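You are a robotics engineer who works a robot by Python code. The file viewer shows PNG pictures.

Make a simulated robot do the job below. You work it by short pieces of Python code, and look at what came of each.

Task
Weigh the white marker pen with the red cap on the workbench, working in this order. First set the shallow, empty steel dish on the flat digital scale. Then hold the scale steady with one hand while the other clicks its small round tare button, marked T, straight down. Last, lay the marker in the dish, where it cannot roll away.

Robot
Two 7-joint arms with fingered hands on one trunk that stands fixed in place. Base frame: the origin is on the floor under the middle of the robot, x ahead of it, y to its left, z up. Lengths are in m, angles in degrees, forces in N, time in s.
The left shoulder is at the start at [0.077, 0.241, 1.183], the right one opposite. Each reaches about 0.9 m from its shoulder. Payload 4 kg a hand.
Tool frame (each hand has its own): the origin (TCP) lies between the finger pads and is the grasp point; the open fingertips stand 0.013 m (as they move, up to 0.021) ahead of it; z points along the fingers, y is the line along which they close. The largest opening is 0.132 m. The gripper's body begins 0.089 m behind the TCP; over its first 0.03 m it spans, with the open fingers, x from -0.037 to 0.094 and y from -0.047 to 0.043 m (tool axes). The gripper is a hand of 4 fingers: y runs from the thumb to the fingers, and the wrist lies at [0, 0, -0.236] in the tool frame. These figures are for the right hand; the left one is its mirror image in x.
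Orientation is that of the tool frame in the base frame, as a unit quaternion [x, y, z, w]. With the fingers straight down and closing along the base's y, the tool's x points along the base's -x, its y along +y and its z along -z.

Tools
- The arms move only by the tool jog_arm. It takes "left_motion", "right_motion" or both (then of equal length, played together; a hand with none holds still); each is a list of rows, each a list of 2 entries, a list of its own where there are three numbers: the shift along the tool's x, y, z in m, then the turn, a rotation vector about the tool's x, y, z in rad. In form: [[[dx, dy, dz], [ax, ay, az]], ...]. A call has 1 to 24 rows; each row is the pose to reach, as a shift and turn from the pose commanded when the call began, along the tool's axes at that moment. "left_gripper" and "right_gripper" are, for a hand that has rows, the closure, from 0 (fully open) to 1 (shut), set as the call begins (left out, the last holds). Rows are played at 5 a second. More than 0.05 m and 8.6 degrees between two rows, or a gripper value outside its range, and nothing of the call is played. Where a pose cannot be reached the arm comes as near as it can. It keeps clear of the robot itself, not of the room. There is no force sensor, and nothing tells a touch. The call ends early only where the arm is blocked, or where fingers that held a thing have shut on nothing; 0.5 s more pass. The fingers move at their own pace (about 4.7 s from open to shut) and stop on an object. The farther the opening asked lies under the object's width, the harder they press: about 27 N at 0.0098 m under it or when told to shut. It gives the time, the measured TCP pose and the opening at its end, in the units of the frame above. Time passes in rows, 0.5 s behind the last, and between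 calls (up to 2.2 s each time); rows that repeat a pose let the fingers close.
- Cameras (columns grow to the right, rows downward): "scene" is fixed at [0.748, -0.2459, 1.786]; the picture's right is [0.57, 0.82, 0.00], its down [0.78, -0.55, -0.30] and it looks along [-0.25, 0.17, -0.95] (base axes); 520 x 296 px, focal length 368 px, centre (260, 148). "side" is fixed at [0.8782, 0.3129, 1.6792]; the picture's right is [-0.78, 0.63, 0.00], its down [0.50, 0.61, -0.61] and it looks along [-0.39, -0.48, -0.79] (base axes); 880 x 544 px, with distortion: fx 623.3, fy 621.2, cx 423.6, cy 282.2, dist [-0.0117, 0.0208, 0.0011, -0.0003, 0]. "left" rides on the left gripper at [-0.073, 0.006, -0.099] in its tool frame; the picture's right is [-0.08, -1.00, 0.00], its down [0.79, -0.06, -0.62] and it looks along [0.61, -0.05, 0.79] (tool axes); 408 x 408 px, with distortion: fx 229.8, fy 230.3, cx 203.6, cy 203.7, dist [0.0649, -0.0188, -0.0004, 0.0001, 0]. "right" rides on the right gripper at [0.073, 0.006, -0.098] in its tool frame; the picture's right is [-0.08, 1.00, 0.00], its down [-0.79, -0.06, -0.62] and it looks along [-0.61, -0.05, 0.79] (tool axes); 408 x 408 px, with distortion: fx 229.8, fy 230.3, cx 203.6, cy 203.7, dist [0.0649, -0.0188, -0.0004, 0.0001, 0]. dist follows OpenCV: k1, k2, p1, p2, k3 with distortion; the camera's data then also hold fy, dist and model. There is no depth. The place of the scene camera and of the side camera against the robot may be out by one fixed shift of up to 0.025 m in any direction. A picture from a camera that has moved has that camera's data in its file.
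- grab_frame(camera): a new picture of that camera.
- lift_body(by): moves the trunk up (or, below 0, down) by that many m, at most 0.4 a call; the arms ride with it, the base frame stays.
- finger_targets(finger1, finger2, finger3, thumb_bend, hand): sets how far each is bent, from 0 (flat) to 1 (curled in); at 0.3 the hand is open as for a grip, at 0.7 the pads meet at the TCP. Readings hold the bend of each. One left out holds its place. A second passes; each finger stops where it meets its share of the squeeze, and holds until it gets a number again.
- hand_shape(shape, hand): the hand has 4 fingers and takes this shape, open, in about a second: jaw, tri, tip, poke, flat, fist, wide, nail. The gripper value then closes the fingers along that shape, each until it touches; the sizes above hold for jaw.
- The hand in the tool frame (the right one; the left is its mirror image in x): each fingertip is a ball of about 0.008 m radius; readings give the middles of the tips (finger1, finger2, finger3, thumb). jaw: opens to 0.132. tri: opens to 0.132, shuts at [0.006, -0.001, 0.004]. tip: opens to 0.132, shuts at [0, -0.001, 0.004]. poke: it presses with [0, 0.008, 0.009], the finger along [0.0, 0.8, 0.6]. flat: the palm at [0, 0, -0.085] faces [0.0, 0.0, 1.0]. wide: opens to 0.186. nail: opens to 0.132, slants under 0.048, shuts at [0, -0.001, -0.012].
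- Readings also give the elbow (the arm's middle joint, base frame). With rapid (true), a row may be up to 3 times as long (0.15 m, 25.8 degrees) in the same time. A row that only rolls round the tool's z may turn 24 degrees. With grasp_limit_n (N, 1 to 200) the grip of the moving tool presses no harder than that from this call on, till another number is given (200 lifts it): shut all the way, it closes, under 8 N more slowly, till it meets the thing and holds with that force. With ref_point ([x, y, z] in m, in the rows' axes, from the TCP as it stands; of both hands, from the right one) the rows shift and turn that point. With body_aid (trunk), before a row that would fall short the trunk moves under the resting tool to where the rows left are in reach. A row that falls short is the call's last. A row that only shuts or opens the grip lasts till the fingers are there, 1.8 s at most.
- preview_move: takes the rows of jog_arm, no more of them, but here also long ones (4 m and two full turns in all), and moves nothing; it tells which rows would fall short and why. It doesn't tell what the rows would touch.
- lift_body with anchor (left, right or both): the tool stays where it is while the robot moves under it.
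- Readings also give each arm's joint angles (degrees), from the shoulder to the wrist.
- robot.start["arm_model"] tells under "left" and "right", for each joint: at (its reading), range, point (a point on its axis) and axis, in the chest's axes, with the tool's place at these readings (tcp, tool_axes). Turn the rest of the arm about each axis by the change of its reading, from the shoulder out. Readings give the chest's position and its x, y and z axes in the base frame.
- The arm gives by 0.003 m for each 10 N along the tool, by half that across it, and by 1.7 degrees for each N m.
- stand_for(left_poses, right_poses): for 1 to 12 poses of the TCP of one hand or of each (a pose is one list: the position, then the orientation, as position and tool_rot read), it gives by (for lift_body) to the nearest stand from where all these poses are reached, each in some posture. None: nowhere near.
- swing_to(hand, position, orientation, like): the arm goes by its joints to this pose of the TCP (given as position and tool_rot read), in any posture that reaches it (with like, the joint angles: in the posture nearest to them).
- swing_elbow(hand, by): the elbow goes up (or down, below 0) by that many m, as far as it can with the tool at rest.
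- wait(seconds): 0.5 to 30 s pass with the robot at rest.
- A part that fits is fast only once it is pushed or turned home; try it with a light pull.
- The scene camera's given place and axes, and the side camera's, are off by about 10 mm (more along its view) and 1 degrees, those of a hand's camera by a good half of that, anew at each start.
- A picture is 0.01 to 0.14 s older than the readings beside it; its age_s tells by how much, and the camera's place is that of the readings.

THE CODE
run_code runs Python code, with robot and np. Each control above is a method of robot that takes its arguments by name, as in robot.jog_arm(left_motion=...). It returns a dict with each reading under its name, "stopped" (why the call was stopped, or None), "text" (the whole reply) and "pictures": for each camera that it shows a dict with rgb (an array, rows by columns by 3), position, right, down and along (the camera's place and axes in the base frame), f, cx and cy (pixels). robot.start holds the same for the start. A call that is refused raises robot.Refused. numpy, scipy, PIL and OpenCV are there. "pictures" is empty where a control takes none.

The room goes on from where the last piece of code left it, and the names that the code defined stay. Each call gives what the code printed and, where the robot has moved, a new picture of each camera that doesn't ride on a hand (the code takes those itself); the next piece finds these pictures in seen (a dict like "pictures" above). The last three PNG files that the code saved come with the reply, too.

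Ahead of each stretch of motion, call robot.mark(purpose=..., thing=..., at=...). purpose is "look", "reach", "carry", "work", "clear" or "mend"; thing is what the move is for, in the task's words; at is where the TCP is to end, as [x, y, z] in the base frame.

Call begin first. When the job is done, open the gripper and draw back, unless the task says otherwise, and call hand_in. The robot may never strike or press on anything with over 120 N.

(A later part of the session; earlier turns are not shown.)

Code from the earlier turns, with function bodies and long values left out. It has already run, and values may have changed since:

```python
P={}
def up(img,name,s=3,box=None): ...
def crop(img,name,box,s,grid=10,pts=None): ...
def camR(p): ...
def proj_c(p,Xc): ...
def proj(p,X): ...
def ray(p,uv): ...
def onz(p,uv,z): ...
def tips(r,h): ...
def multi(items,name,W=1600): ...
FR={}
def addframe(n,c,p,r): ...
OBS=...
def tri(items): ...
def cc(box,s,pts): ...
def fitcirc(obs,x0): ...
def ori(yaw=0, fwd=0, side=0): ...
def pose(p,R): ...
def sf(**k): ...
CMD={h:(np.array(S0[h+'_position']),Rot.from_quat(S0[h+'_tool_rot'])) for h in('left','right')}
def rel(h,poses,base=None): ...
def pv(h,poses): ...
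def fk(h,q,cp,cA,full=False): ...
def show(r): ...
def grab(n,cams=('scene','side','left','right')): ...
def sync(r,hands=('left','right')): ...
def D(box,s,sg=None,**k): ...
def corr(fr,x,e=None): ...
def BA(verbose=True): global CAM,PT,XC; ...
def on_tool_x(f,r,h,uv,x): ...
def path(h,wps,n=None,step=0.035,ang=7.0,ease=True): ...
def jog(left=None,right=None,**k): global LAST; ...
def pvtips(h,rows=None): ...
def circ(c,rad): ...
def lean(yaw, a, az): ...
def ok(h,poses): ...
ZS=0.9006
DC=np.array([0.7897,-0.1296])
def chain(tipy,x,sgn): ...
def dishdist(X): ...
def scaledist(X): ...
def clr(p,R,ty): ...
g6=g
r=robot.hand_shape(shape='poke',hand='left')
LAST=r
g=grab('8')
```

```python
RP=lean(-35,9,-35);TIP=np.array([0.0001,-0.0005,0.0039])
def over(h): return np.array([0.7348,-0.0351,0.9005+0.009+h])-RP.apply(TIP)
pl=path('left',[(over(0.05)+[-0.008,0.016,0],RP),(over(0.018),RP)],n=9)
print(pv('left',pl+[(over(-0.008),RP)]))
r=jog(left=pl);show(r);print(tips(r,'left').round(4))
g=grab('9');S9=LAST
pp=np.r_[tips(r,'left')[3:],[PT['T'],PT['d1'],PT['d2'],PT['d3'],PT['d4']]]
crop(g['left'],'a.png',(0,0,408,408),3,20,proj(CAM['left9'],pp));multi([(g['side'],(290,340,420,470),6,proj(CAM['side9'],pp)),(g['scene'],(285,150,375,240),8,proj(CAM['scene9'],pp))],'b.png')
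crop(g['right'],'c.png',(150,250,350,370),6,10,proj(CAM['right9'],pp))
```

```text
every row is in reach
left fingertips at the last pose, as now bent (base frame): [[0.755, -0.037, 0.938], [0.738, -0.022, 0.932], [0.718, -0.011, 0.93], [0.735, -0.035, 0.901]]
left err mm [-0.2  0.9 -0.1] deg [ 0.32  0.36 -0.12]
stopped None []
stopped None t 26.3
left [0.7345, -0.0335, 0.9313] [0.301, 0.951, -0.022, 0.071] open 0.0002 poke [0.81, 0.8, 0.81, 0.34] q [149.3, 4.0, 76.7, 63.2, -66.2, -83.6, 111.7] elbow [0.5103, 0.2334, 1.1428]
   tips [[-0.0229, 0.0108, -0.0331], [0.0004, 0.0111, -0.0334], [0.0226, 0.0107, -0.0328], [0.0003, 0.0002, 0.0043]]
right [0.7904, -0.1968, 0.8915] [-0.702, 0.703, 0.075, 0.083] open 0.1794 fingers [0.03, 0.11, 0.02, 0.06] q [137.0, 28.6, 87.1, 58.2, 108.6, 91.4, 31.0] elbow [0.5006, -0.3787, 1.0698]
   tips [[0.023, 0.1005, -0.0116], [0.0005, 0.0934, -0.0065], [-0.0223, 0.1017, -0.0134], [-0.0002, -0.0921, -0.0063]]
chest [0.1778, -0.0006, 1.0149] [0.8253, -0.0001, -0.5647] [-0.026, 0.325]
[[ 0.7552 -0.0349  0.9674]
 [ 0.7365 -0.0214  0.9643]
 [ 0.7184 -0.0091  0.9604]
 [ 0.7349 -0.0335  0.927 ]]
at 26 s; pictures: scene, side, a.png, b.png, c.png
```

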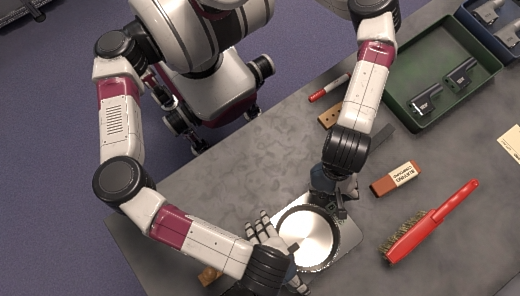

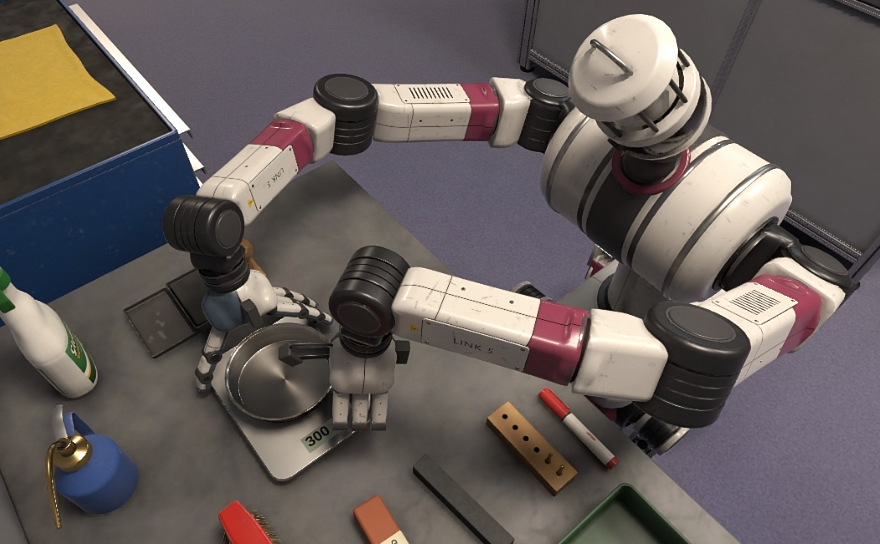

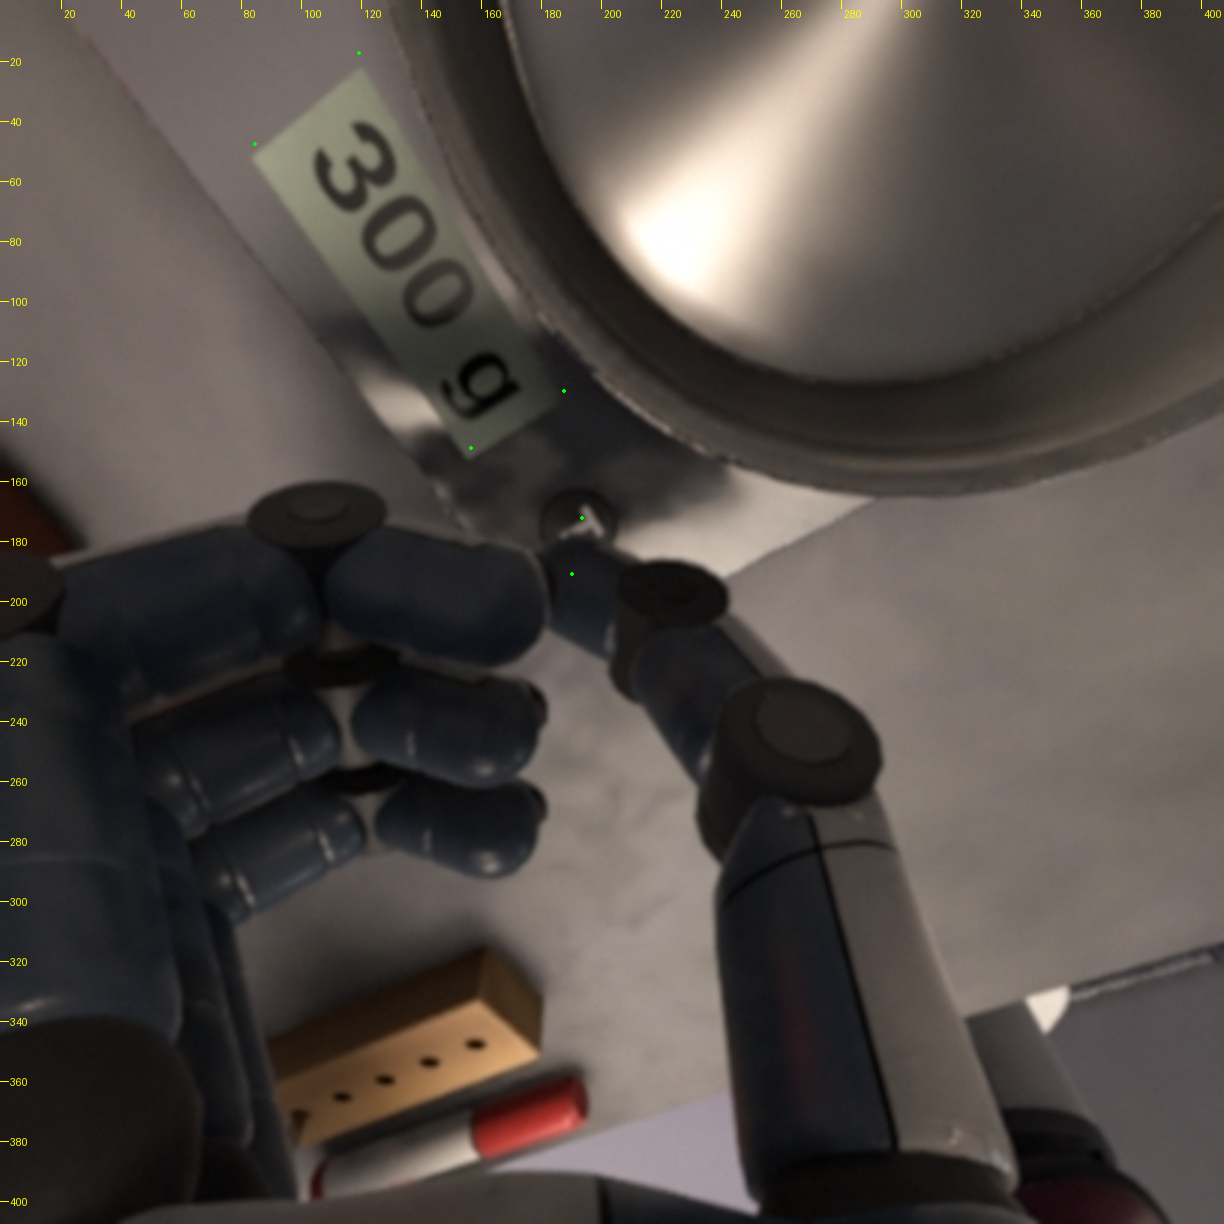

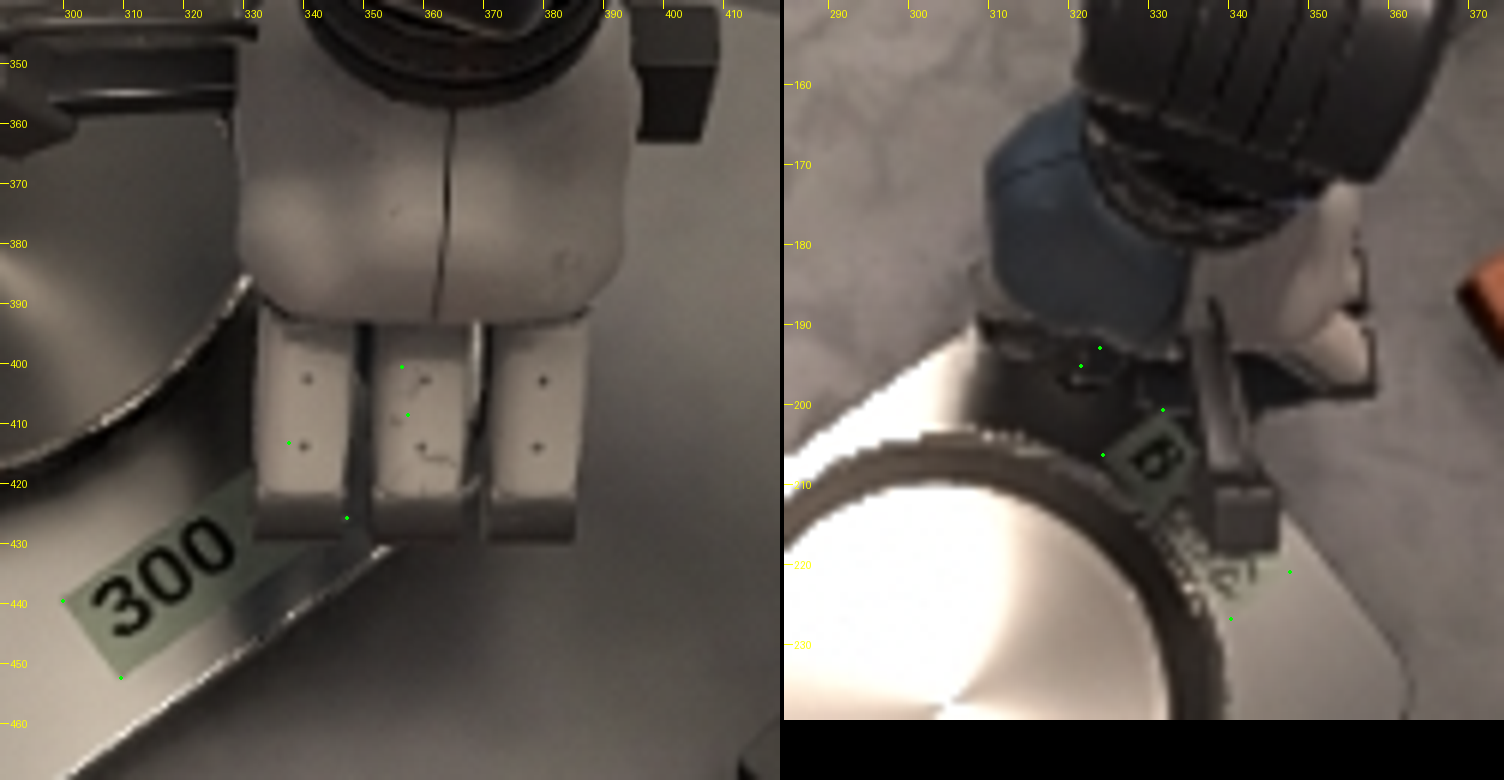

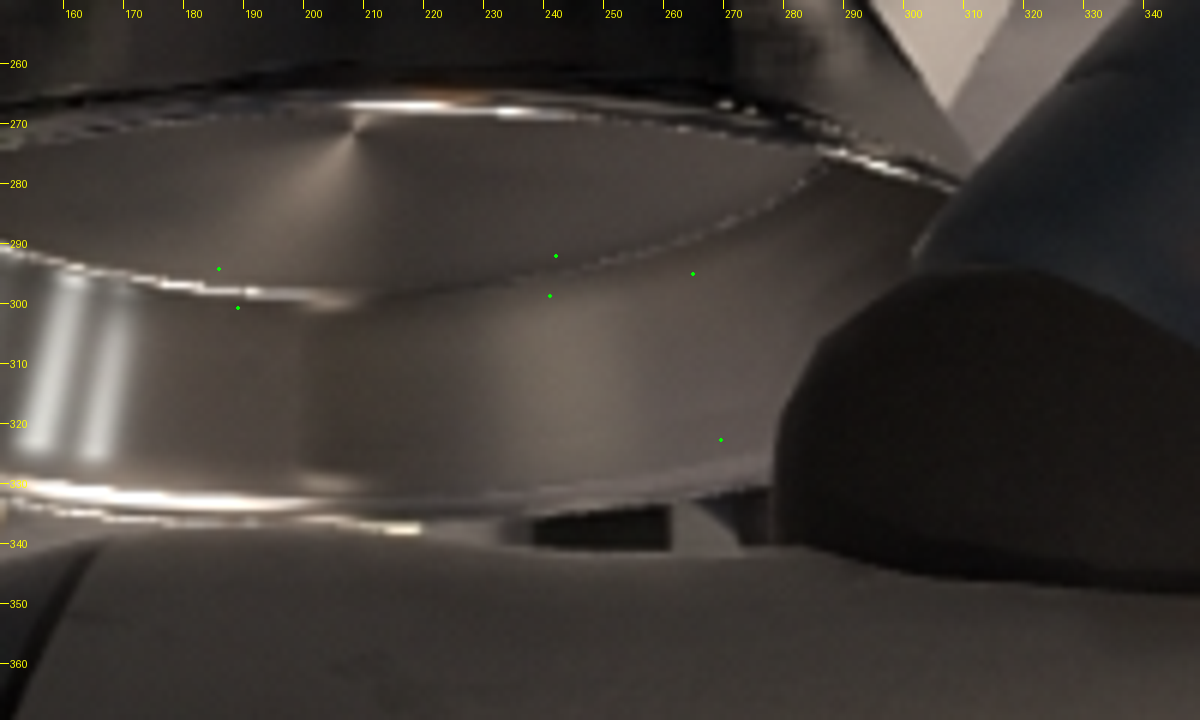

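```python
OBS['left9']=D((0,0),3,0.7,d3=(252,157),d4=(360,66),d2=(468,460),d1=(562,401),T=(578,525),h1=(476,1044),h2=(430,1062),h3=(385,1080),h4=(342,1097),b2=(480,1001),b1=(541,1054))
BA()
print(onz(CAM['left9'],OBS['left9']['T'][:2],PT['T'][2]),tips(LAST,'left')[3],pvtips('left')[3])
print(onz(CAM['right6'],cc((0,0),3,[(130,615),(300,790),(1060,595),(930,795)]),PT['d1'][2]).round(4))
```

```text
side0 rms 0.24 {}
scene0 rms 0.28 {}
left0 rms 0.22 {}
right0 rms 0.26 {}
left1 rms 0.32 {'mj': (-0.9, 0.5)}
right1 rms 0.14 {}
left2 rms 0.26 {}
right2 rms 0.27 {}
left9 rms 0.32 {'b2': (-0.8, -0.3), 'b1': (0.1, 0.9)}

cost 36.34861907005804
scene [-0.7  3.5 -4.6] [-0.38  0.55  0.77]
side [-0.3  3.  -5.2] [-0.5  -0.03 -0.05]
left [ 7.2 -1.  -4.6] [-0.47  0.42  0.16]
right [  3.    1.9 -14. ] [-0.03  0.07  0.37]
shift [ 0.0199 -0.0019 -0.0043]
T [ 0.7348 -0.0346  0.9012] [0.7 0.7 1.2]
b1 [0.5688 0.0847 0.9035] [0.7 0.5 1. ]
b2 [0.6077 0.0847 0.9032] [0.6 0.5 1. ]
b3 [0.5688 0.213  0.9036] [0.8 0.6 1. ]
b4 [0.6073 0.2127 0.9035] [0.7 0.6 1. ]
ball [ 0.7268 -0.3487  0.9452] [0.9 1.  1.3]
d1 [ 0.7594 -0.0459  0.9012] [0.7 0.7 1.2]
d2 [ 0.7594 -0.0226  0.901 ] [0.7 0.7 1.1]
d3 [ 0.8188 -0.0227  0.9011] [0.7 0.7 1.2]
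d4 [ 0.819  -0.0461  0.901 ] [0.7 0.7 1.2]
dish [ 0.539  -0.2159  0.8944] [0.7 0.7 1.2]
h1 [0.5882 0.099  0.9038] [0.7 0.5 1. ]
h2 [0.5882 0.1189 0.9038] [0.7 0.5 1. ]
h3 [0.5882 0.1389 0.9038] [0.7 0.5 1. ]
h4 [0.5882 0.1589 0.9038] [0.7 0.5 1. ]
me [0.5191 0.235  0.8919] [0.9 0.7 1.4]
mj [0.5175 0.1482 0.8917] [0.9 0.6 1.3]
s1 [0.7035 0.0737 0.9056] [0.7 0.7 1.7]
s2 [0.7274 0.0764 0.9055] [0.7 0.8 1.7]
tc [ 0.4703 -0.4953  0.8826] [1.1 1.5 1.4]
[[ 0.73494731 -0.03446     0.90115665]] [ 0.73489588 -0.03352922  0.92700321] [ 0.735 -0.034  0.927]
[[ 0.8674 -0.2119  0.9012]
 [ 0.8689 -0.143   0.9012]
 [ 0.7103 -0.2002  0.9012]
 [ 0.7102 -0.1195  0.9012]]
at 26 s; pictures: scene, side
```

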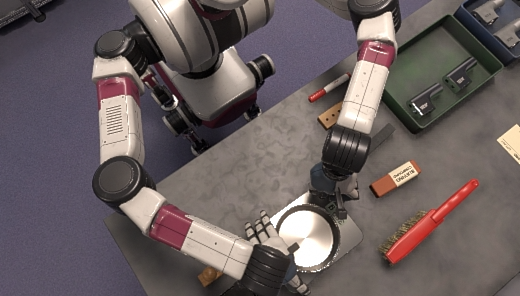

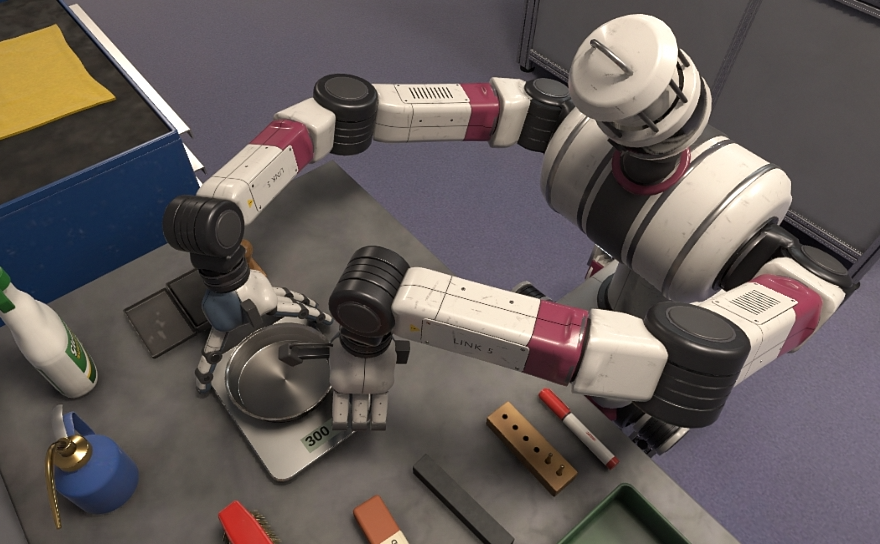

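```python
PH=CMD['left'][0]+[0,-0.0007,0]
robot.mark(purpose='work',thing='tare button',at=(PH+[0,0,-0.021]).tolist())
r=jog(left=[(PH+[0,0,dz],RP) for dz in(-0.007,-0.013,-0.017,-0.019,-0.021)]);show(r);print(tips(r,'left').round(4))
g=grab('10')
up(g['left'],'a.png',3)
```

```text
left err mm [-1.4 -1.1  2.4] deg [ 0.2   0.04 -0.01]
stopped None []
stopped None t 27.6
left [0.7333, -0.0362, 0.9128] [0.3, 0.951, -0.022, 0.074] open 0.0002 poke [0.81, 0.8, 0.81, 0.35] q [147.6, 4.6, 76.6, 65.2, -67.8, -81.9, 113.0] elbow [0.5128, 0.239, 1.1354]
   tips [[-0.0229, 0.0108, -0.0331], [0.0004, 0.0111, -0.0334], [0.0226, 0.0107, -0.0328], [-0.0003, 0.0011, 0.003]]
right [0.7903, -0.1968, 0.8915] [-0.702, 0.703, 0.075, 0.084] open 0.1795 fingers [0.03, 0.11, 0.02, 0.06] q [136.9, 28.5, 87.1, 58.0, 108.6, 91.4, 30.9] elbow [0.5003, -0.3768, 1.0705]
   tips [[0.023, 0.1005, -0.0116], [0.0005, 0.0934, -0.0065], [-0.0223, 0.1017, -0.0134], [-0.0002, -0.0921, -0.0063]]
chest [0.1764, 0.0, 1.0154] [0.8257, 0.0, -0.5641] [-0.026, 0.325]
[[ 0.7538 -0.0375  0.9491]
 [ 0.7351 -0.024   0.9458]
 [ 0.717  -0.0118  0.9418]
 [ 0.7346 -0.0357  0.9099]]
at 28 s; pictures: scene, side, a.png
```

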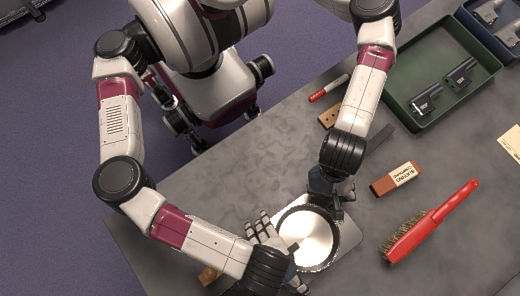

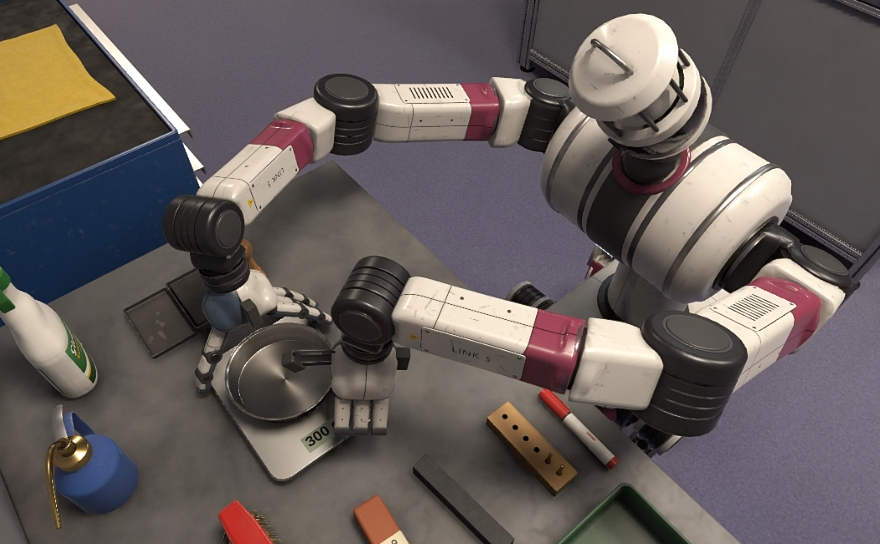

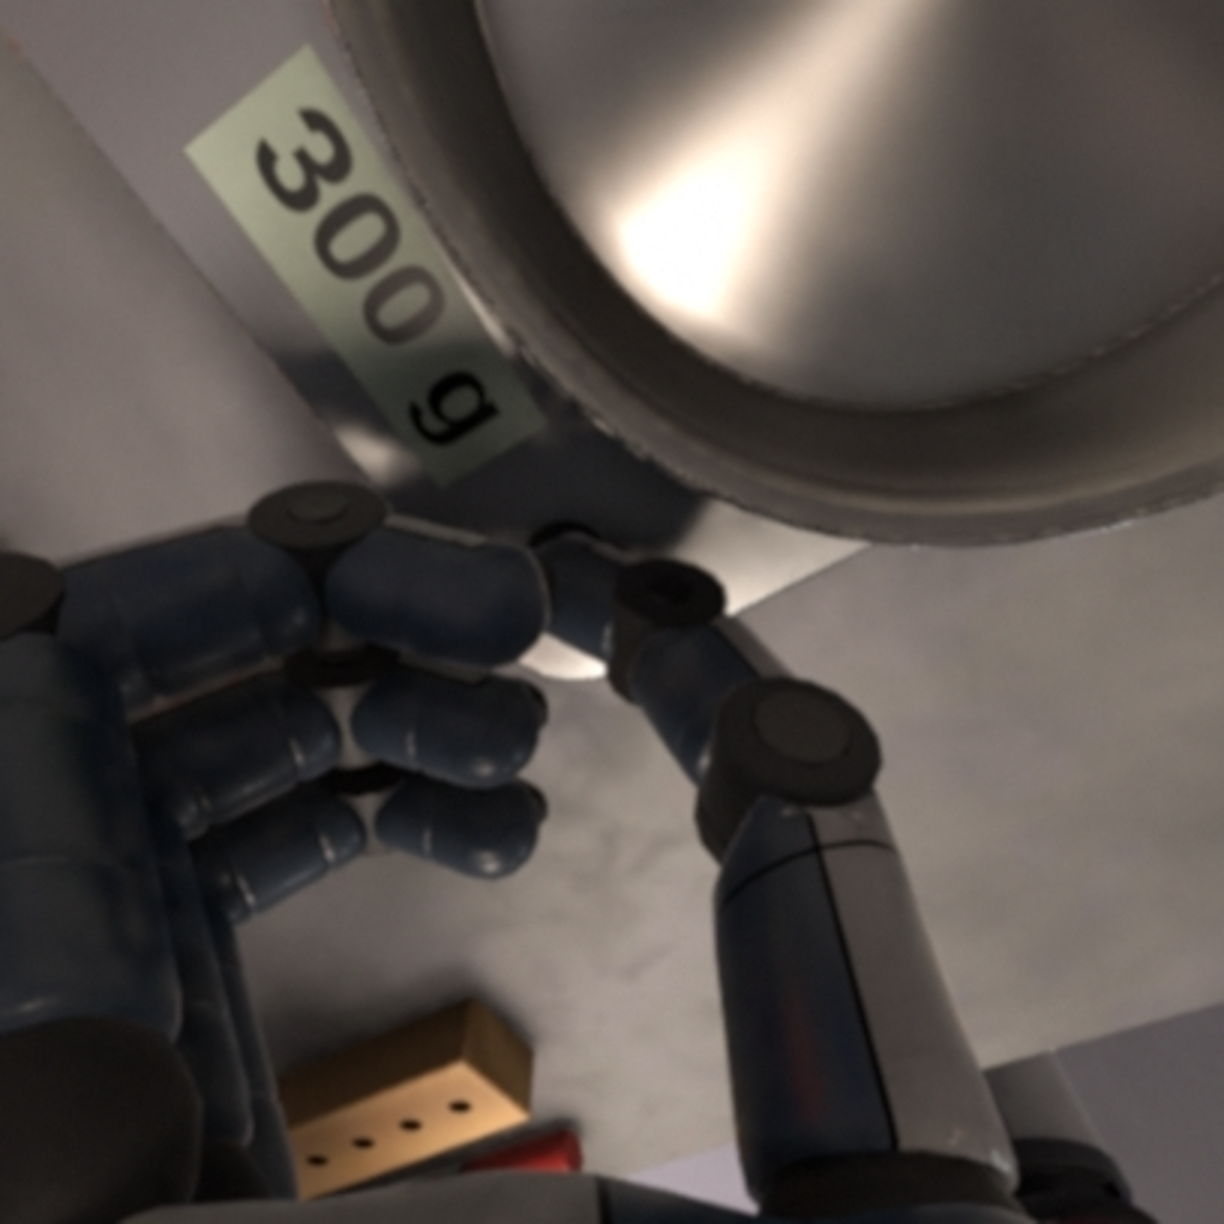

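```python
r=jog(left=[(PH+[0,0,dz],RP) for dz in(-0.023,-0.018,-0.008,0.004)]);show(r);print(tips(r,'left').round(4))
g=grab('11')
up(g['left'],'a.png',2)
```

```text
left err mm [-0.5  0.9 -0.9] deg [ 0.25  0.14 -0.12]
stopped None []
stopped None t 28.8
left [0.7342, -0.0342, 0.9345] [0.301, 0.951, -0.022, 0.073] open 0.0002 poke [0.81, 0.8, 0.81, 0.34] q [149.5, 3.9, 76.9, 63.0, -66.1, -84.0, 111.7] elbow [0.5068, 0.2334, 1.1436]
   tips [[-0.0229, 0.0108, -0.0331], [0.0004, 0.0111, -0.0334], [0.0226, 0.0107, -0.0328], [-0.0001, 0.0003, 0.0043]]
right [0.7904, -0.1967, 0.8914] [-0.702, 0.703, 0.075, 0.083] open 0.1795 fingers [0.03, 0.11, 0.02, 0.06] q [137.1, 28.6, 87.1, 58.2, 108.6, 91.4, 31.0] elbow [0.4997, -0.3812, 1.0678]
   tips [[0.023, 0.1005, -0.0116], [0.0005, 0.0934, -0.0065], [-0.0223, 0.1017, -0.0134], [-0.0002, -0.0921, -0.0063]]
chest [0.1769, 0.0007, 1.0148] [0.8248, -0.0001, -0.5654] [-0.026, 0.325]
[[ 0.7548 -0.0356  0.9707]
 [ 0.7361 -0.022   0.9675]
 [ 0.718  -0.0098  0.9635]
 [ 0.735  -0.0344  0.9303]]
at 29 s; pictures: scene, side, a.png
```

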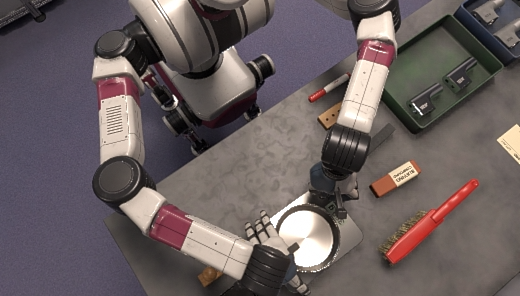

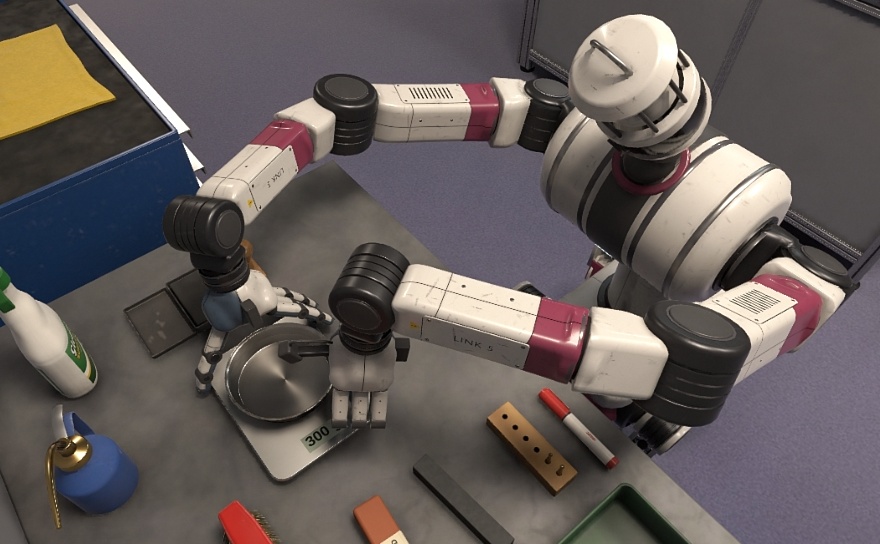

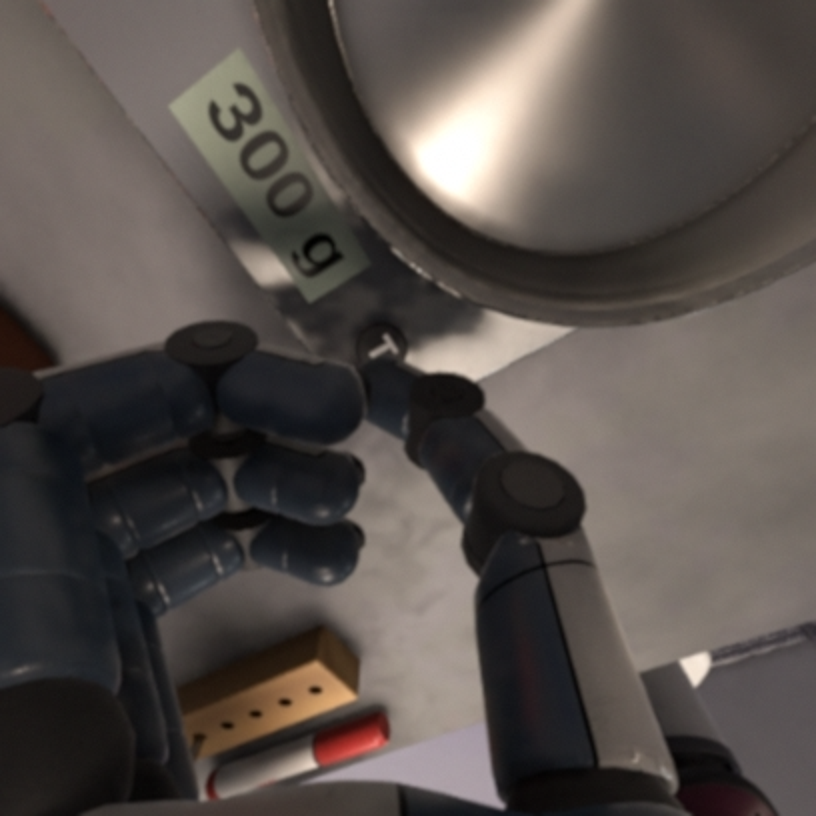

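```python
r=robot.wait(seconds=1.5);LAST=r
g=grab('12')
multi([(FR['left9']['p']['rgb'],(150,140,240,230),8,None),(np.clip(FR['left10']['p']['rgb'].astype(float)*2.5,0,255).astype(np.uint8),(150,150,240,240),8,proj(CAM['left10'],circ(PT['T'],0.009))),(g['left'],(0,0,408,408),2,None),(P['side']['rgb'],(340,392,376,426),16,None)],'a.png')
crop(FR['right2']['p']['rgb'],'b.png',(45,262,105,300),16)
```

```text
at 30 s; pictures: scene, side, a.png, b.png
```

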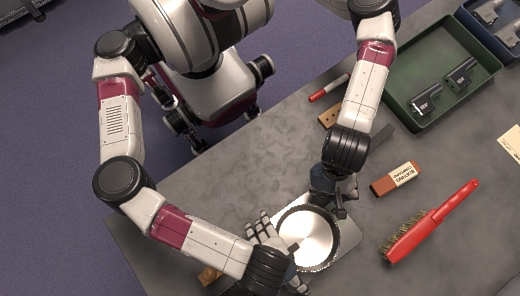

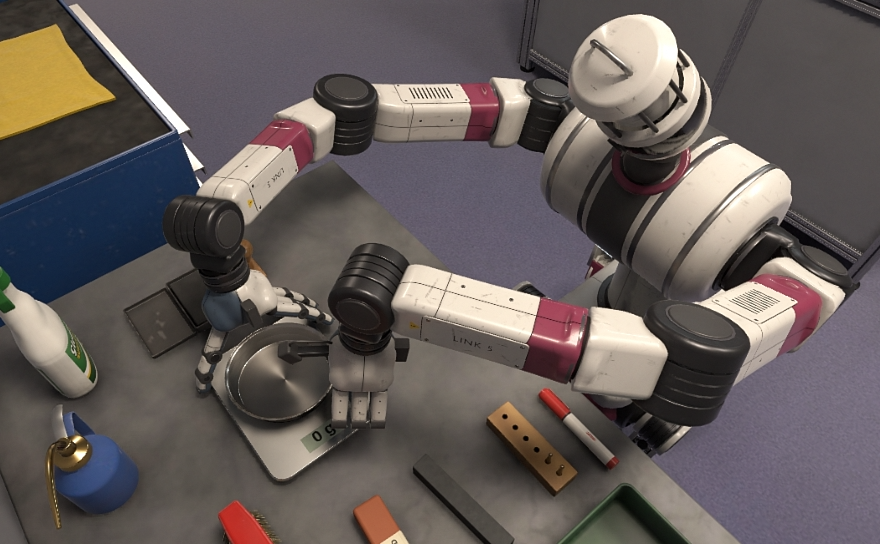

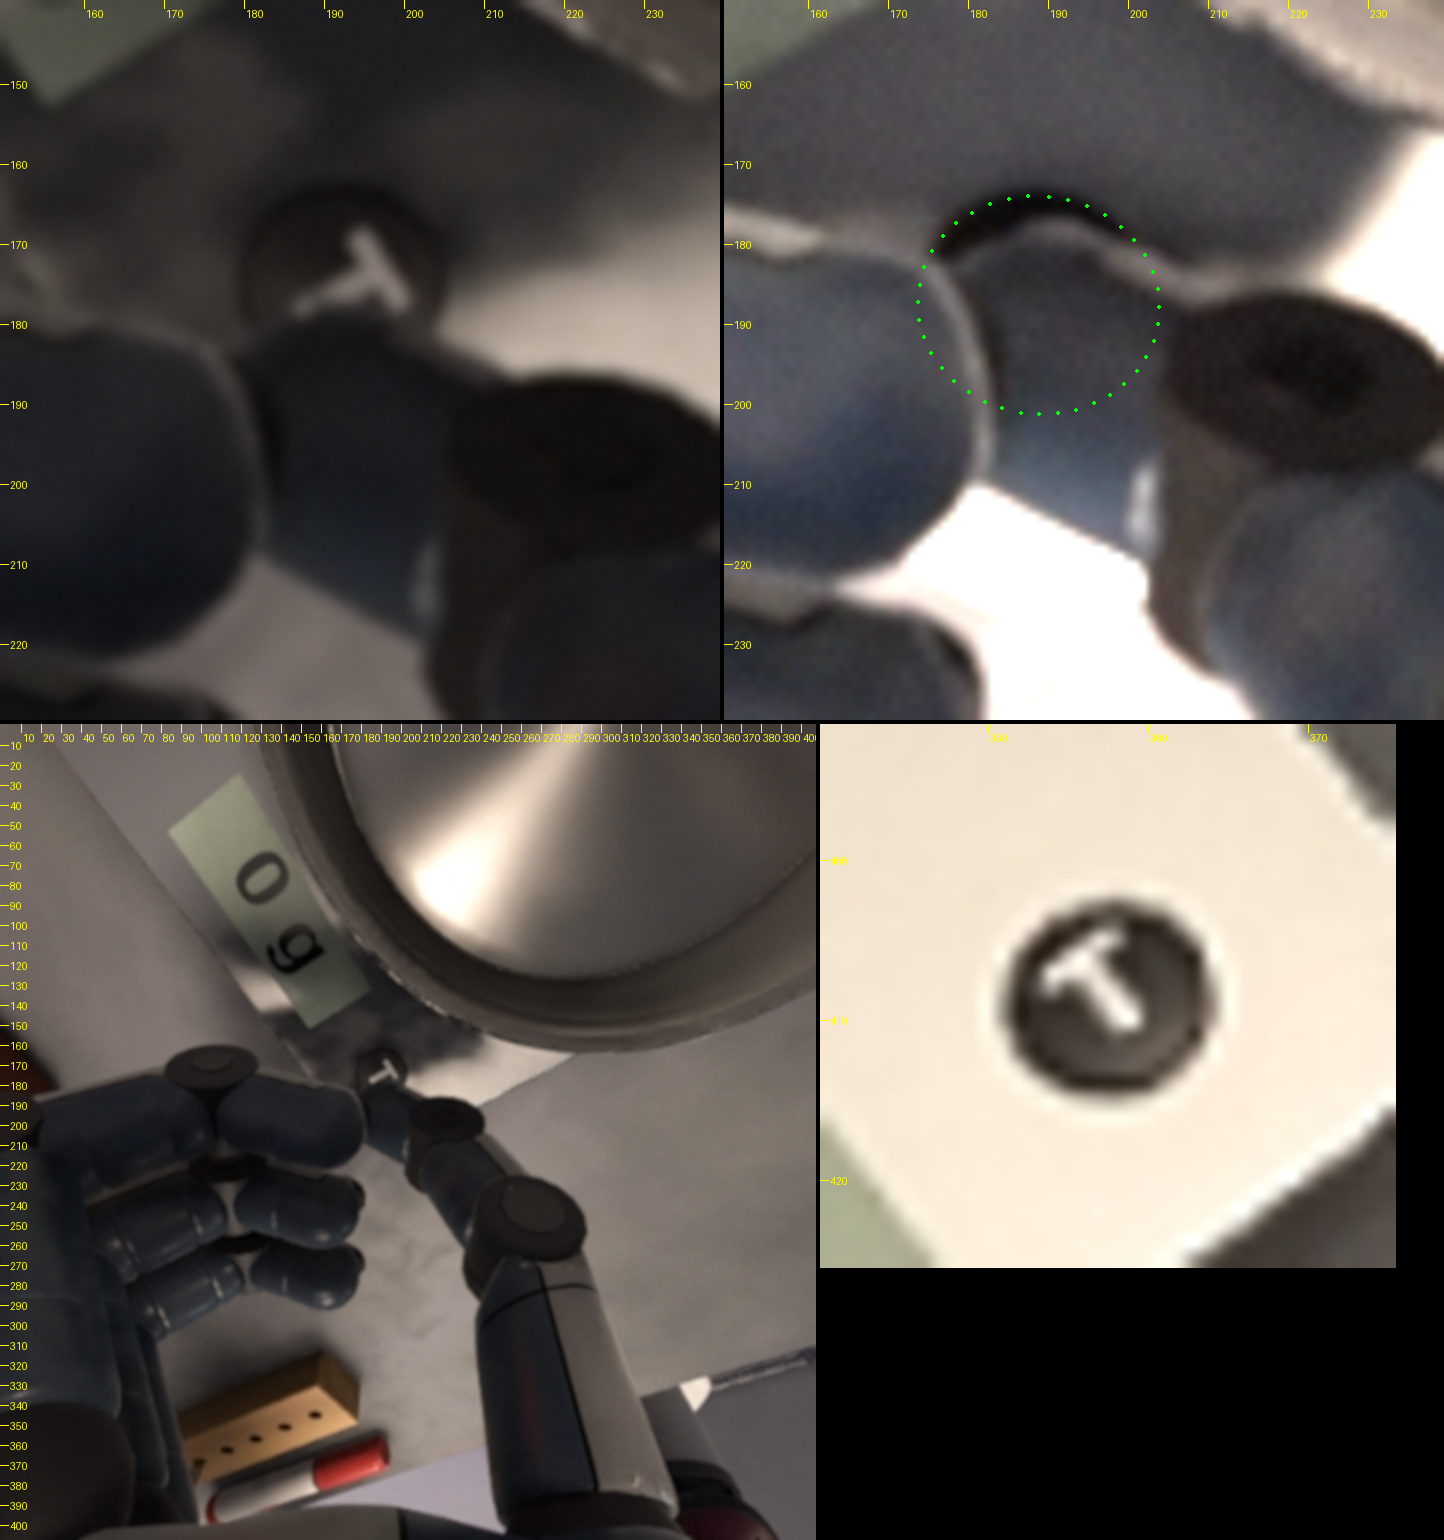

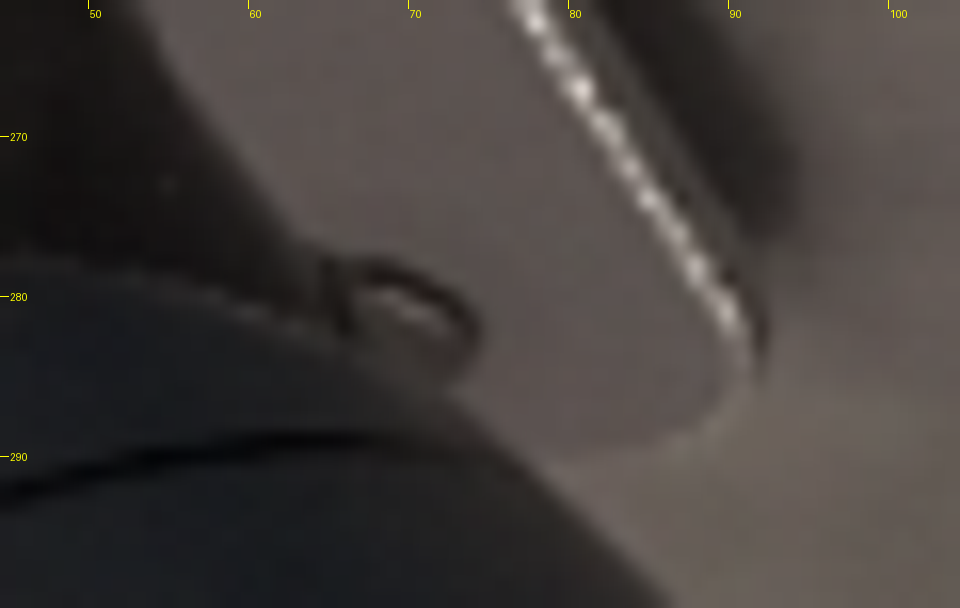

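```python
pl=path('left',[((0.727,0.0,0.985),RP),((0.68,0.36,1.03),lean(-20,10,0))],n=13)
pr=path('right',[((0.7897,-0.203,0.935),ori(90,0,11)),((0.755,-0.19,0.99),ori(90,0,5))],n=13)
for p,R in pr: print(p.round(3),[min(v) for v in clr(p,R,[0.102,0.102,0.102,0.101])])
t=robot.preview_move(left_motion=rel('left',pl),right_motion=rel('right',pr))['text'];print(t)
if t.startswith('every'):
    robot.mark(purpose='clear',thing='digital scale',at=[0.755,-0.19,0.99])
    r=robot.hand_shape(shape='wide',hand='right');LAST=r;print(r['right_opening'],r['right_fingertips'])
    r=jog(left=pl,right=pr);show(r)
f='left1'
print('marker',onz(CAM[f],cc((120,55),6,[(100,678),(88,790),(1015,790),(1012,845),(985,745),(980,872),(697,730),(683,843)]),0.8917).round(4))
print('marker',onz(CAM['left0'],cc((110,0),8,[(434,605),(431,706),(1148,700),(1140,765),(1135,680),(1120,788)]),0.8917).round(4))
```

```text
[ 0.79  -0.197  0.891] [9.3, 6.7, 5.9]
[ 0.79  -0.198  0.898] [13.4, 10.4, 12.6]
[ 0.79  -0.2    0.908] [19.6, 17.1, 23.1]
[ 0.79  -0.202  0.919] [26.0, 24.8, 34.0]
[ 0.79  -0.203  0.929] [30.3, 33.4, 44.6]
[ 0.789 -0.203  0.939] [34.4, 42.4, 54.8]
[ 0.787 -0.202  0.949] [39.9, 52.2, 64.8]
[ 0.783 -0.201  0.958] [45.1, 61.7, 74.6]
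[ 0.777 -0.199  0.967] [46.3, 70.2, 84.1]
[ 0.77  -0.196  0.976] [48.5, 78.8, 93.3]
[ 0.762 -0.193  0.984] [51.8, 86.7, 101.5]
[ 0.757 -0.191  0.988] [54.5, 91.4, 106.5]
[ 0.755 -0.19   0.99 ] [55.5, 93.0, 108.1]
every row is in reach
left fingertips at the last pose, as now bent (base frame): [[0.699, 0.362, 1.068], [0.678, 0.37, 1.064], [0.657, 0.378, 1.06], [0.681, 0.36, 1.027]]
right fingertips at the last pose, as now bent (base frame): [[0.654, -0.214, 1.0], [0.662, -0.19, 0.996], [0.653, -0.168, 1.005], [0.847, -0.19, 0.996]]
0.1788 [[0.023, 0.1018, -0.0138], [-0.0003, 0.0964, -0.0074], [-0.0223, 0.1017, -0.0134], [0.0005, -0.0986, -0.0116]]
left err mm [0.6 0.1 1.1] deg [ 0.09 -0.15 -0.22]
right err mm [-0.6  0.3 -0.5] deg [-0.14  0.17 -0.24]
stopped None []
stopped None t 34.4
left [0.6806, 0.3601, 1.0311] [0.175, 0.981, 0.016, 0.087] open 0.0002 poke [0.81, 0.8, 0.81, 0.34] q [163.1, 52.7, 77.7, 84.6, -74.0, -102.0, 101.5] elbow [0.3772, 0.4959, 1.1401]
   tips [[-0.0229, 0.0108, -0.0331], [0.0004, 0.0111, -0.0334], [0.0226, 0.0107, -0.0328], [-0.0001, 0.0003, 0.0043]]
right [0.7544, -0.1897, 0.9895] [-0.705, 0.708, 0.031, 0.029] open 0.1859 wide [0.02, 0.02, 0.02, 0.0] q [147.9, 25.4, 86.5, 59.3, 109.2, 103.5, 36.6] elbow [0.4875, -0.3621, 1.1295]
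   tips [[0.023, 0.1018, -0.0138], [-0.0009, 0.1021, -0.012], [-0.0223, 0.1017, -0.0134], [0.0001, -0.1023, -0.0162]]
chest [0.1792, 0.0013, 1.0148] [0.8236, 0.0002, -0.5672] [-0.026, 0.325]
marker [[0.5304 0.2334 0.8917]
 [0.5059 0.2391 0.8917]
 [0.522  0.1008 0.8917]
 [0.5094 0.0964 0.8917]
 [0.5309 0.1085 0.8917]
 [0.5022 0.0988 0.8917]
 [0.5296 0.1495 0.8917]
 [0.504  0.1467 0.8917]]
marker [[0.5271 0.2355 0.8917]
 [0.5103 0.2367 0.8917]
 [0.5218 0.1001 0.8917]
 [0.5106 0.0992 0.8917]
 [0.525  0.1034 0.8917]
 [0.5063 0.1022 0.8917]]
at 34 s; pictures: scene, side
```

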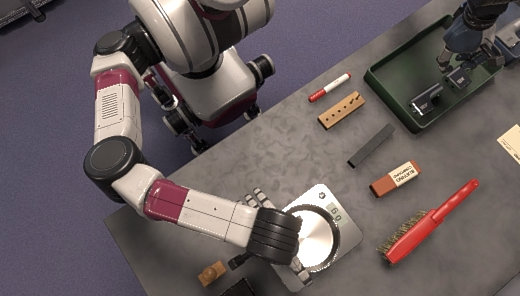

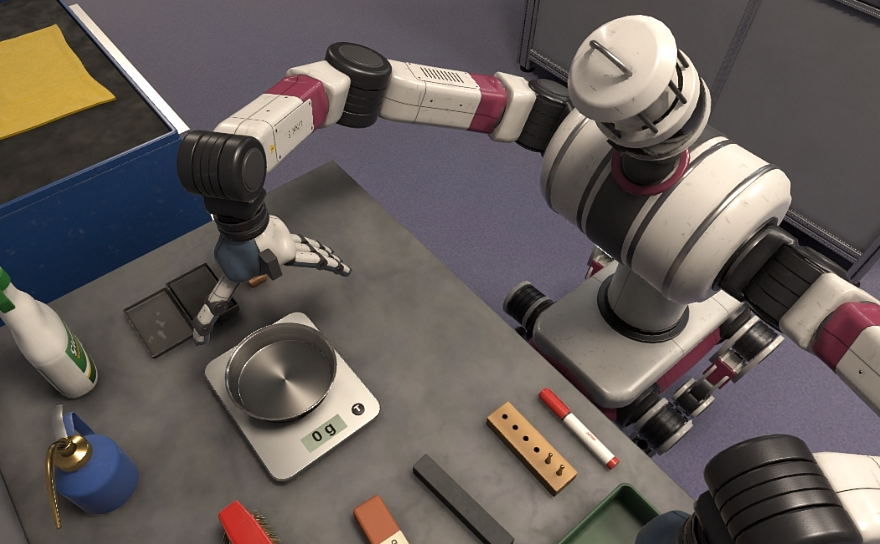

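```python
RM=ori(88.9)
pr=path('right',[((0.535,0.14,0.985),RM),((0.518,0.177,0.955),RM)],n=18)
t=pv('right',pr+[(np.array([0.518,0.177,0.90]),RM)]);print(t)
if t.startswith('every'):
    robot.mark(purpose='reach',thing='white marker pen with the red cap',at=[0.518,0.177,0.902])
    r=jog(right=pr,right_gripper=0.81);show(r)
```

```text
every row is in reach
right fingertips at the last pose, as now bent (base frame): [[0.415, 0.156, 0.913], [0.416, 0.179, 0.912], [0.416, 0.202, 0.913], [0.62, 0.175, 0.916]]
right err mm [-0.4 -0.6  0.4] deg [0.08 0.08 0.13]
stopped None []
stopped None t 38.3
left [0.6801, 0.3606, 1.0307] [0.174, 0.981, 0.018, 0.087] open 0.0002 poke [0.81, 0.8, 0.81, 0.34] q [162.9, 52.8, 77.5, 84.7, -74.1, -101.8, 101.5] elbow [0.3783, 0.4949, 1.1429]
   tips [[-0.0229, 0.0108, -0.0331], [0.0004, 0.0111, -0.0334], [0.0226, 0.0107, -0.0328], [-0.0001, 0.0003, 0.0043]]
right [0.5176, 0.1764, 0.9554] [-0.701, 0.713, 0.001, 0.0] open 0.0351 wide [0.59, 0.59, 0.59, 0.59] q [154.3, -12.2, 90.1, 74.9, 119.9, 91.4, 88.6] elbow [0.4798, -0.1387, 1.1671]
   tips [[0.0233, 0.0257, 0.0054], [0.0004, 0.0254, 0.0049], [-0.0224, 0.0249, 0.005], [-0.0001, -0.0261, 0.0029]]
chest [0.177, 0.0, 1.0138] [0.8255, 0.0001, -0.5643] [-0.026, 0.325]
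at 38 s; pictures: scene, side
```

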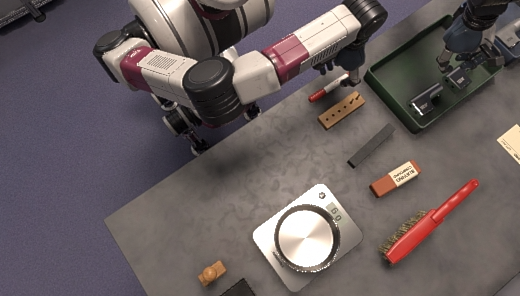

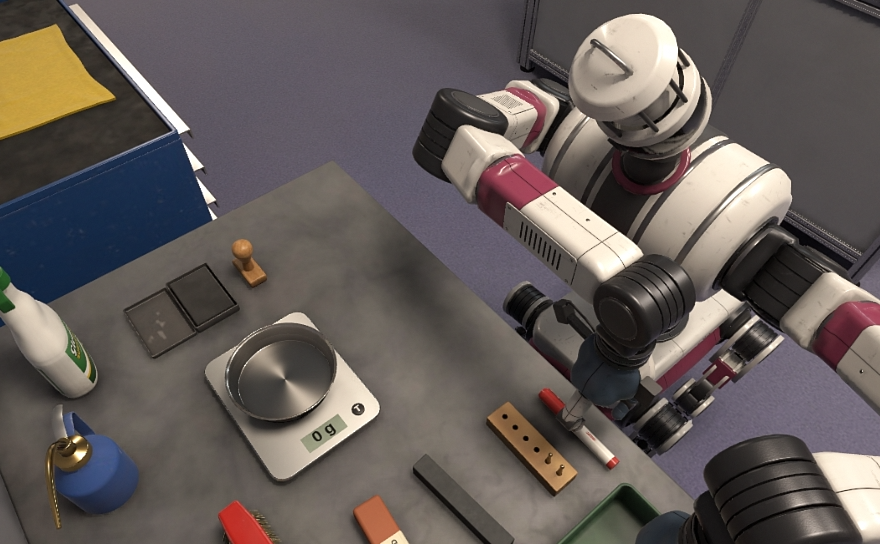

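```python
g=grab('13');S13=LAST
mk=np.array([[0.5165+(y-0.099)*0.019+s*0.0089,y,0.8917] for y in np.linspace(0.099,0.236,12) for s in(-1,1)])
crop(g['right'],'a.png',(0,0,408,408),3,20,proj(CAM['right13'],np.r_[mk,np.array(list(PT.values())),tips(LAST,'right')]))
dd=np.r_[circ((*DC,0.9403),0.0738),circ((*DC,0.912),0.0635),[[*DC,0.9125]]]
multi([(g['side'],(210,305,350,435),6,proj(CAM['side13'],dd)),(g['scene'],(265,195,350,280),9,proj(CAM['scene13'],dd))],'b.png',1700)
```

```text
at 38 s; pictures: a.png, b.png
```

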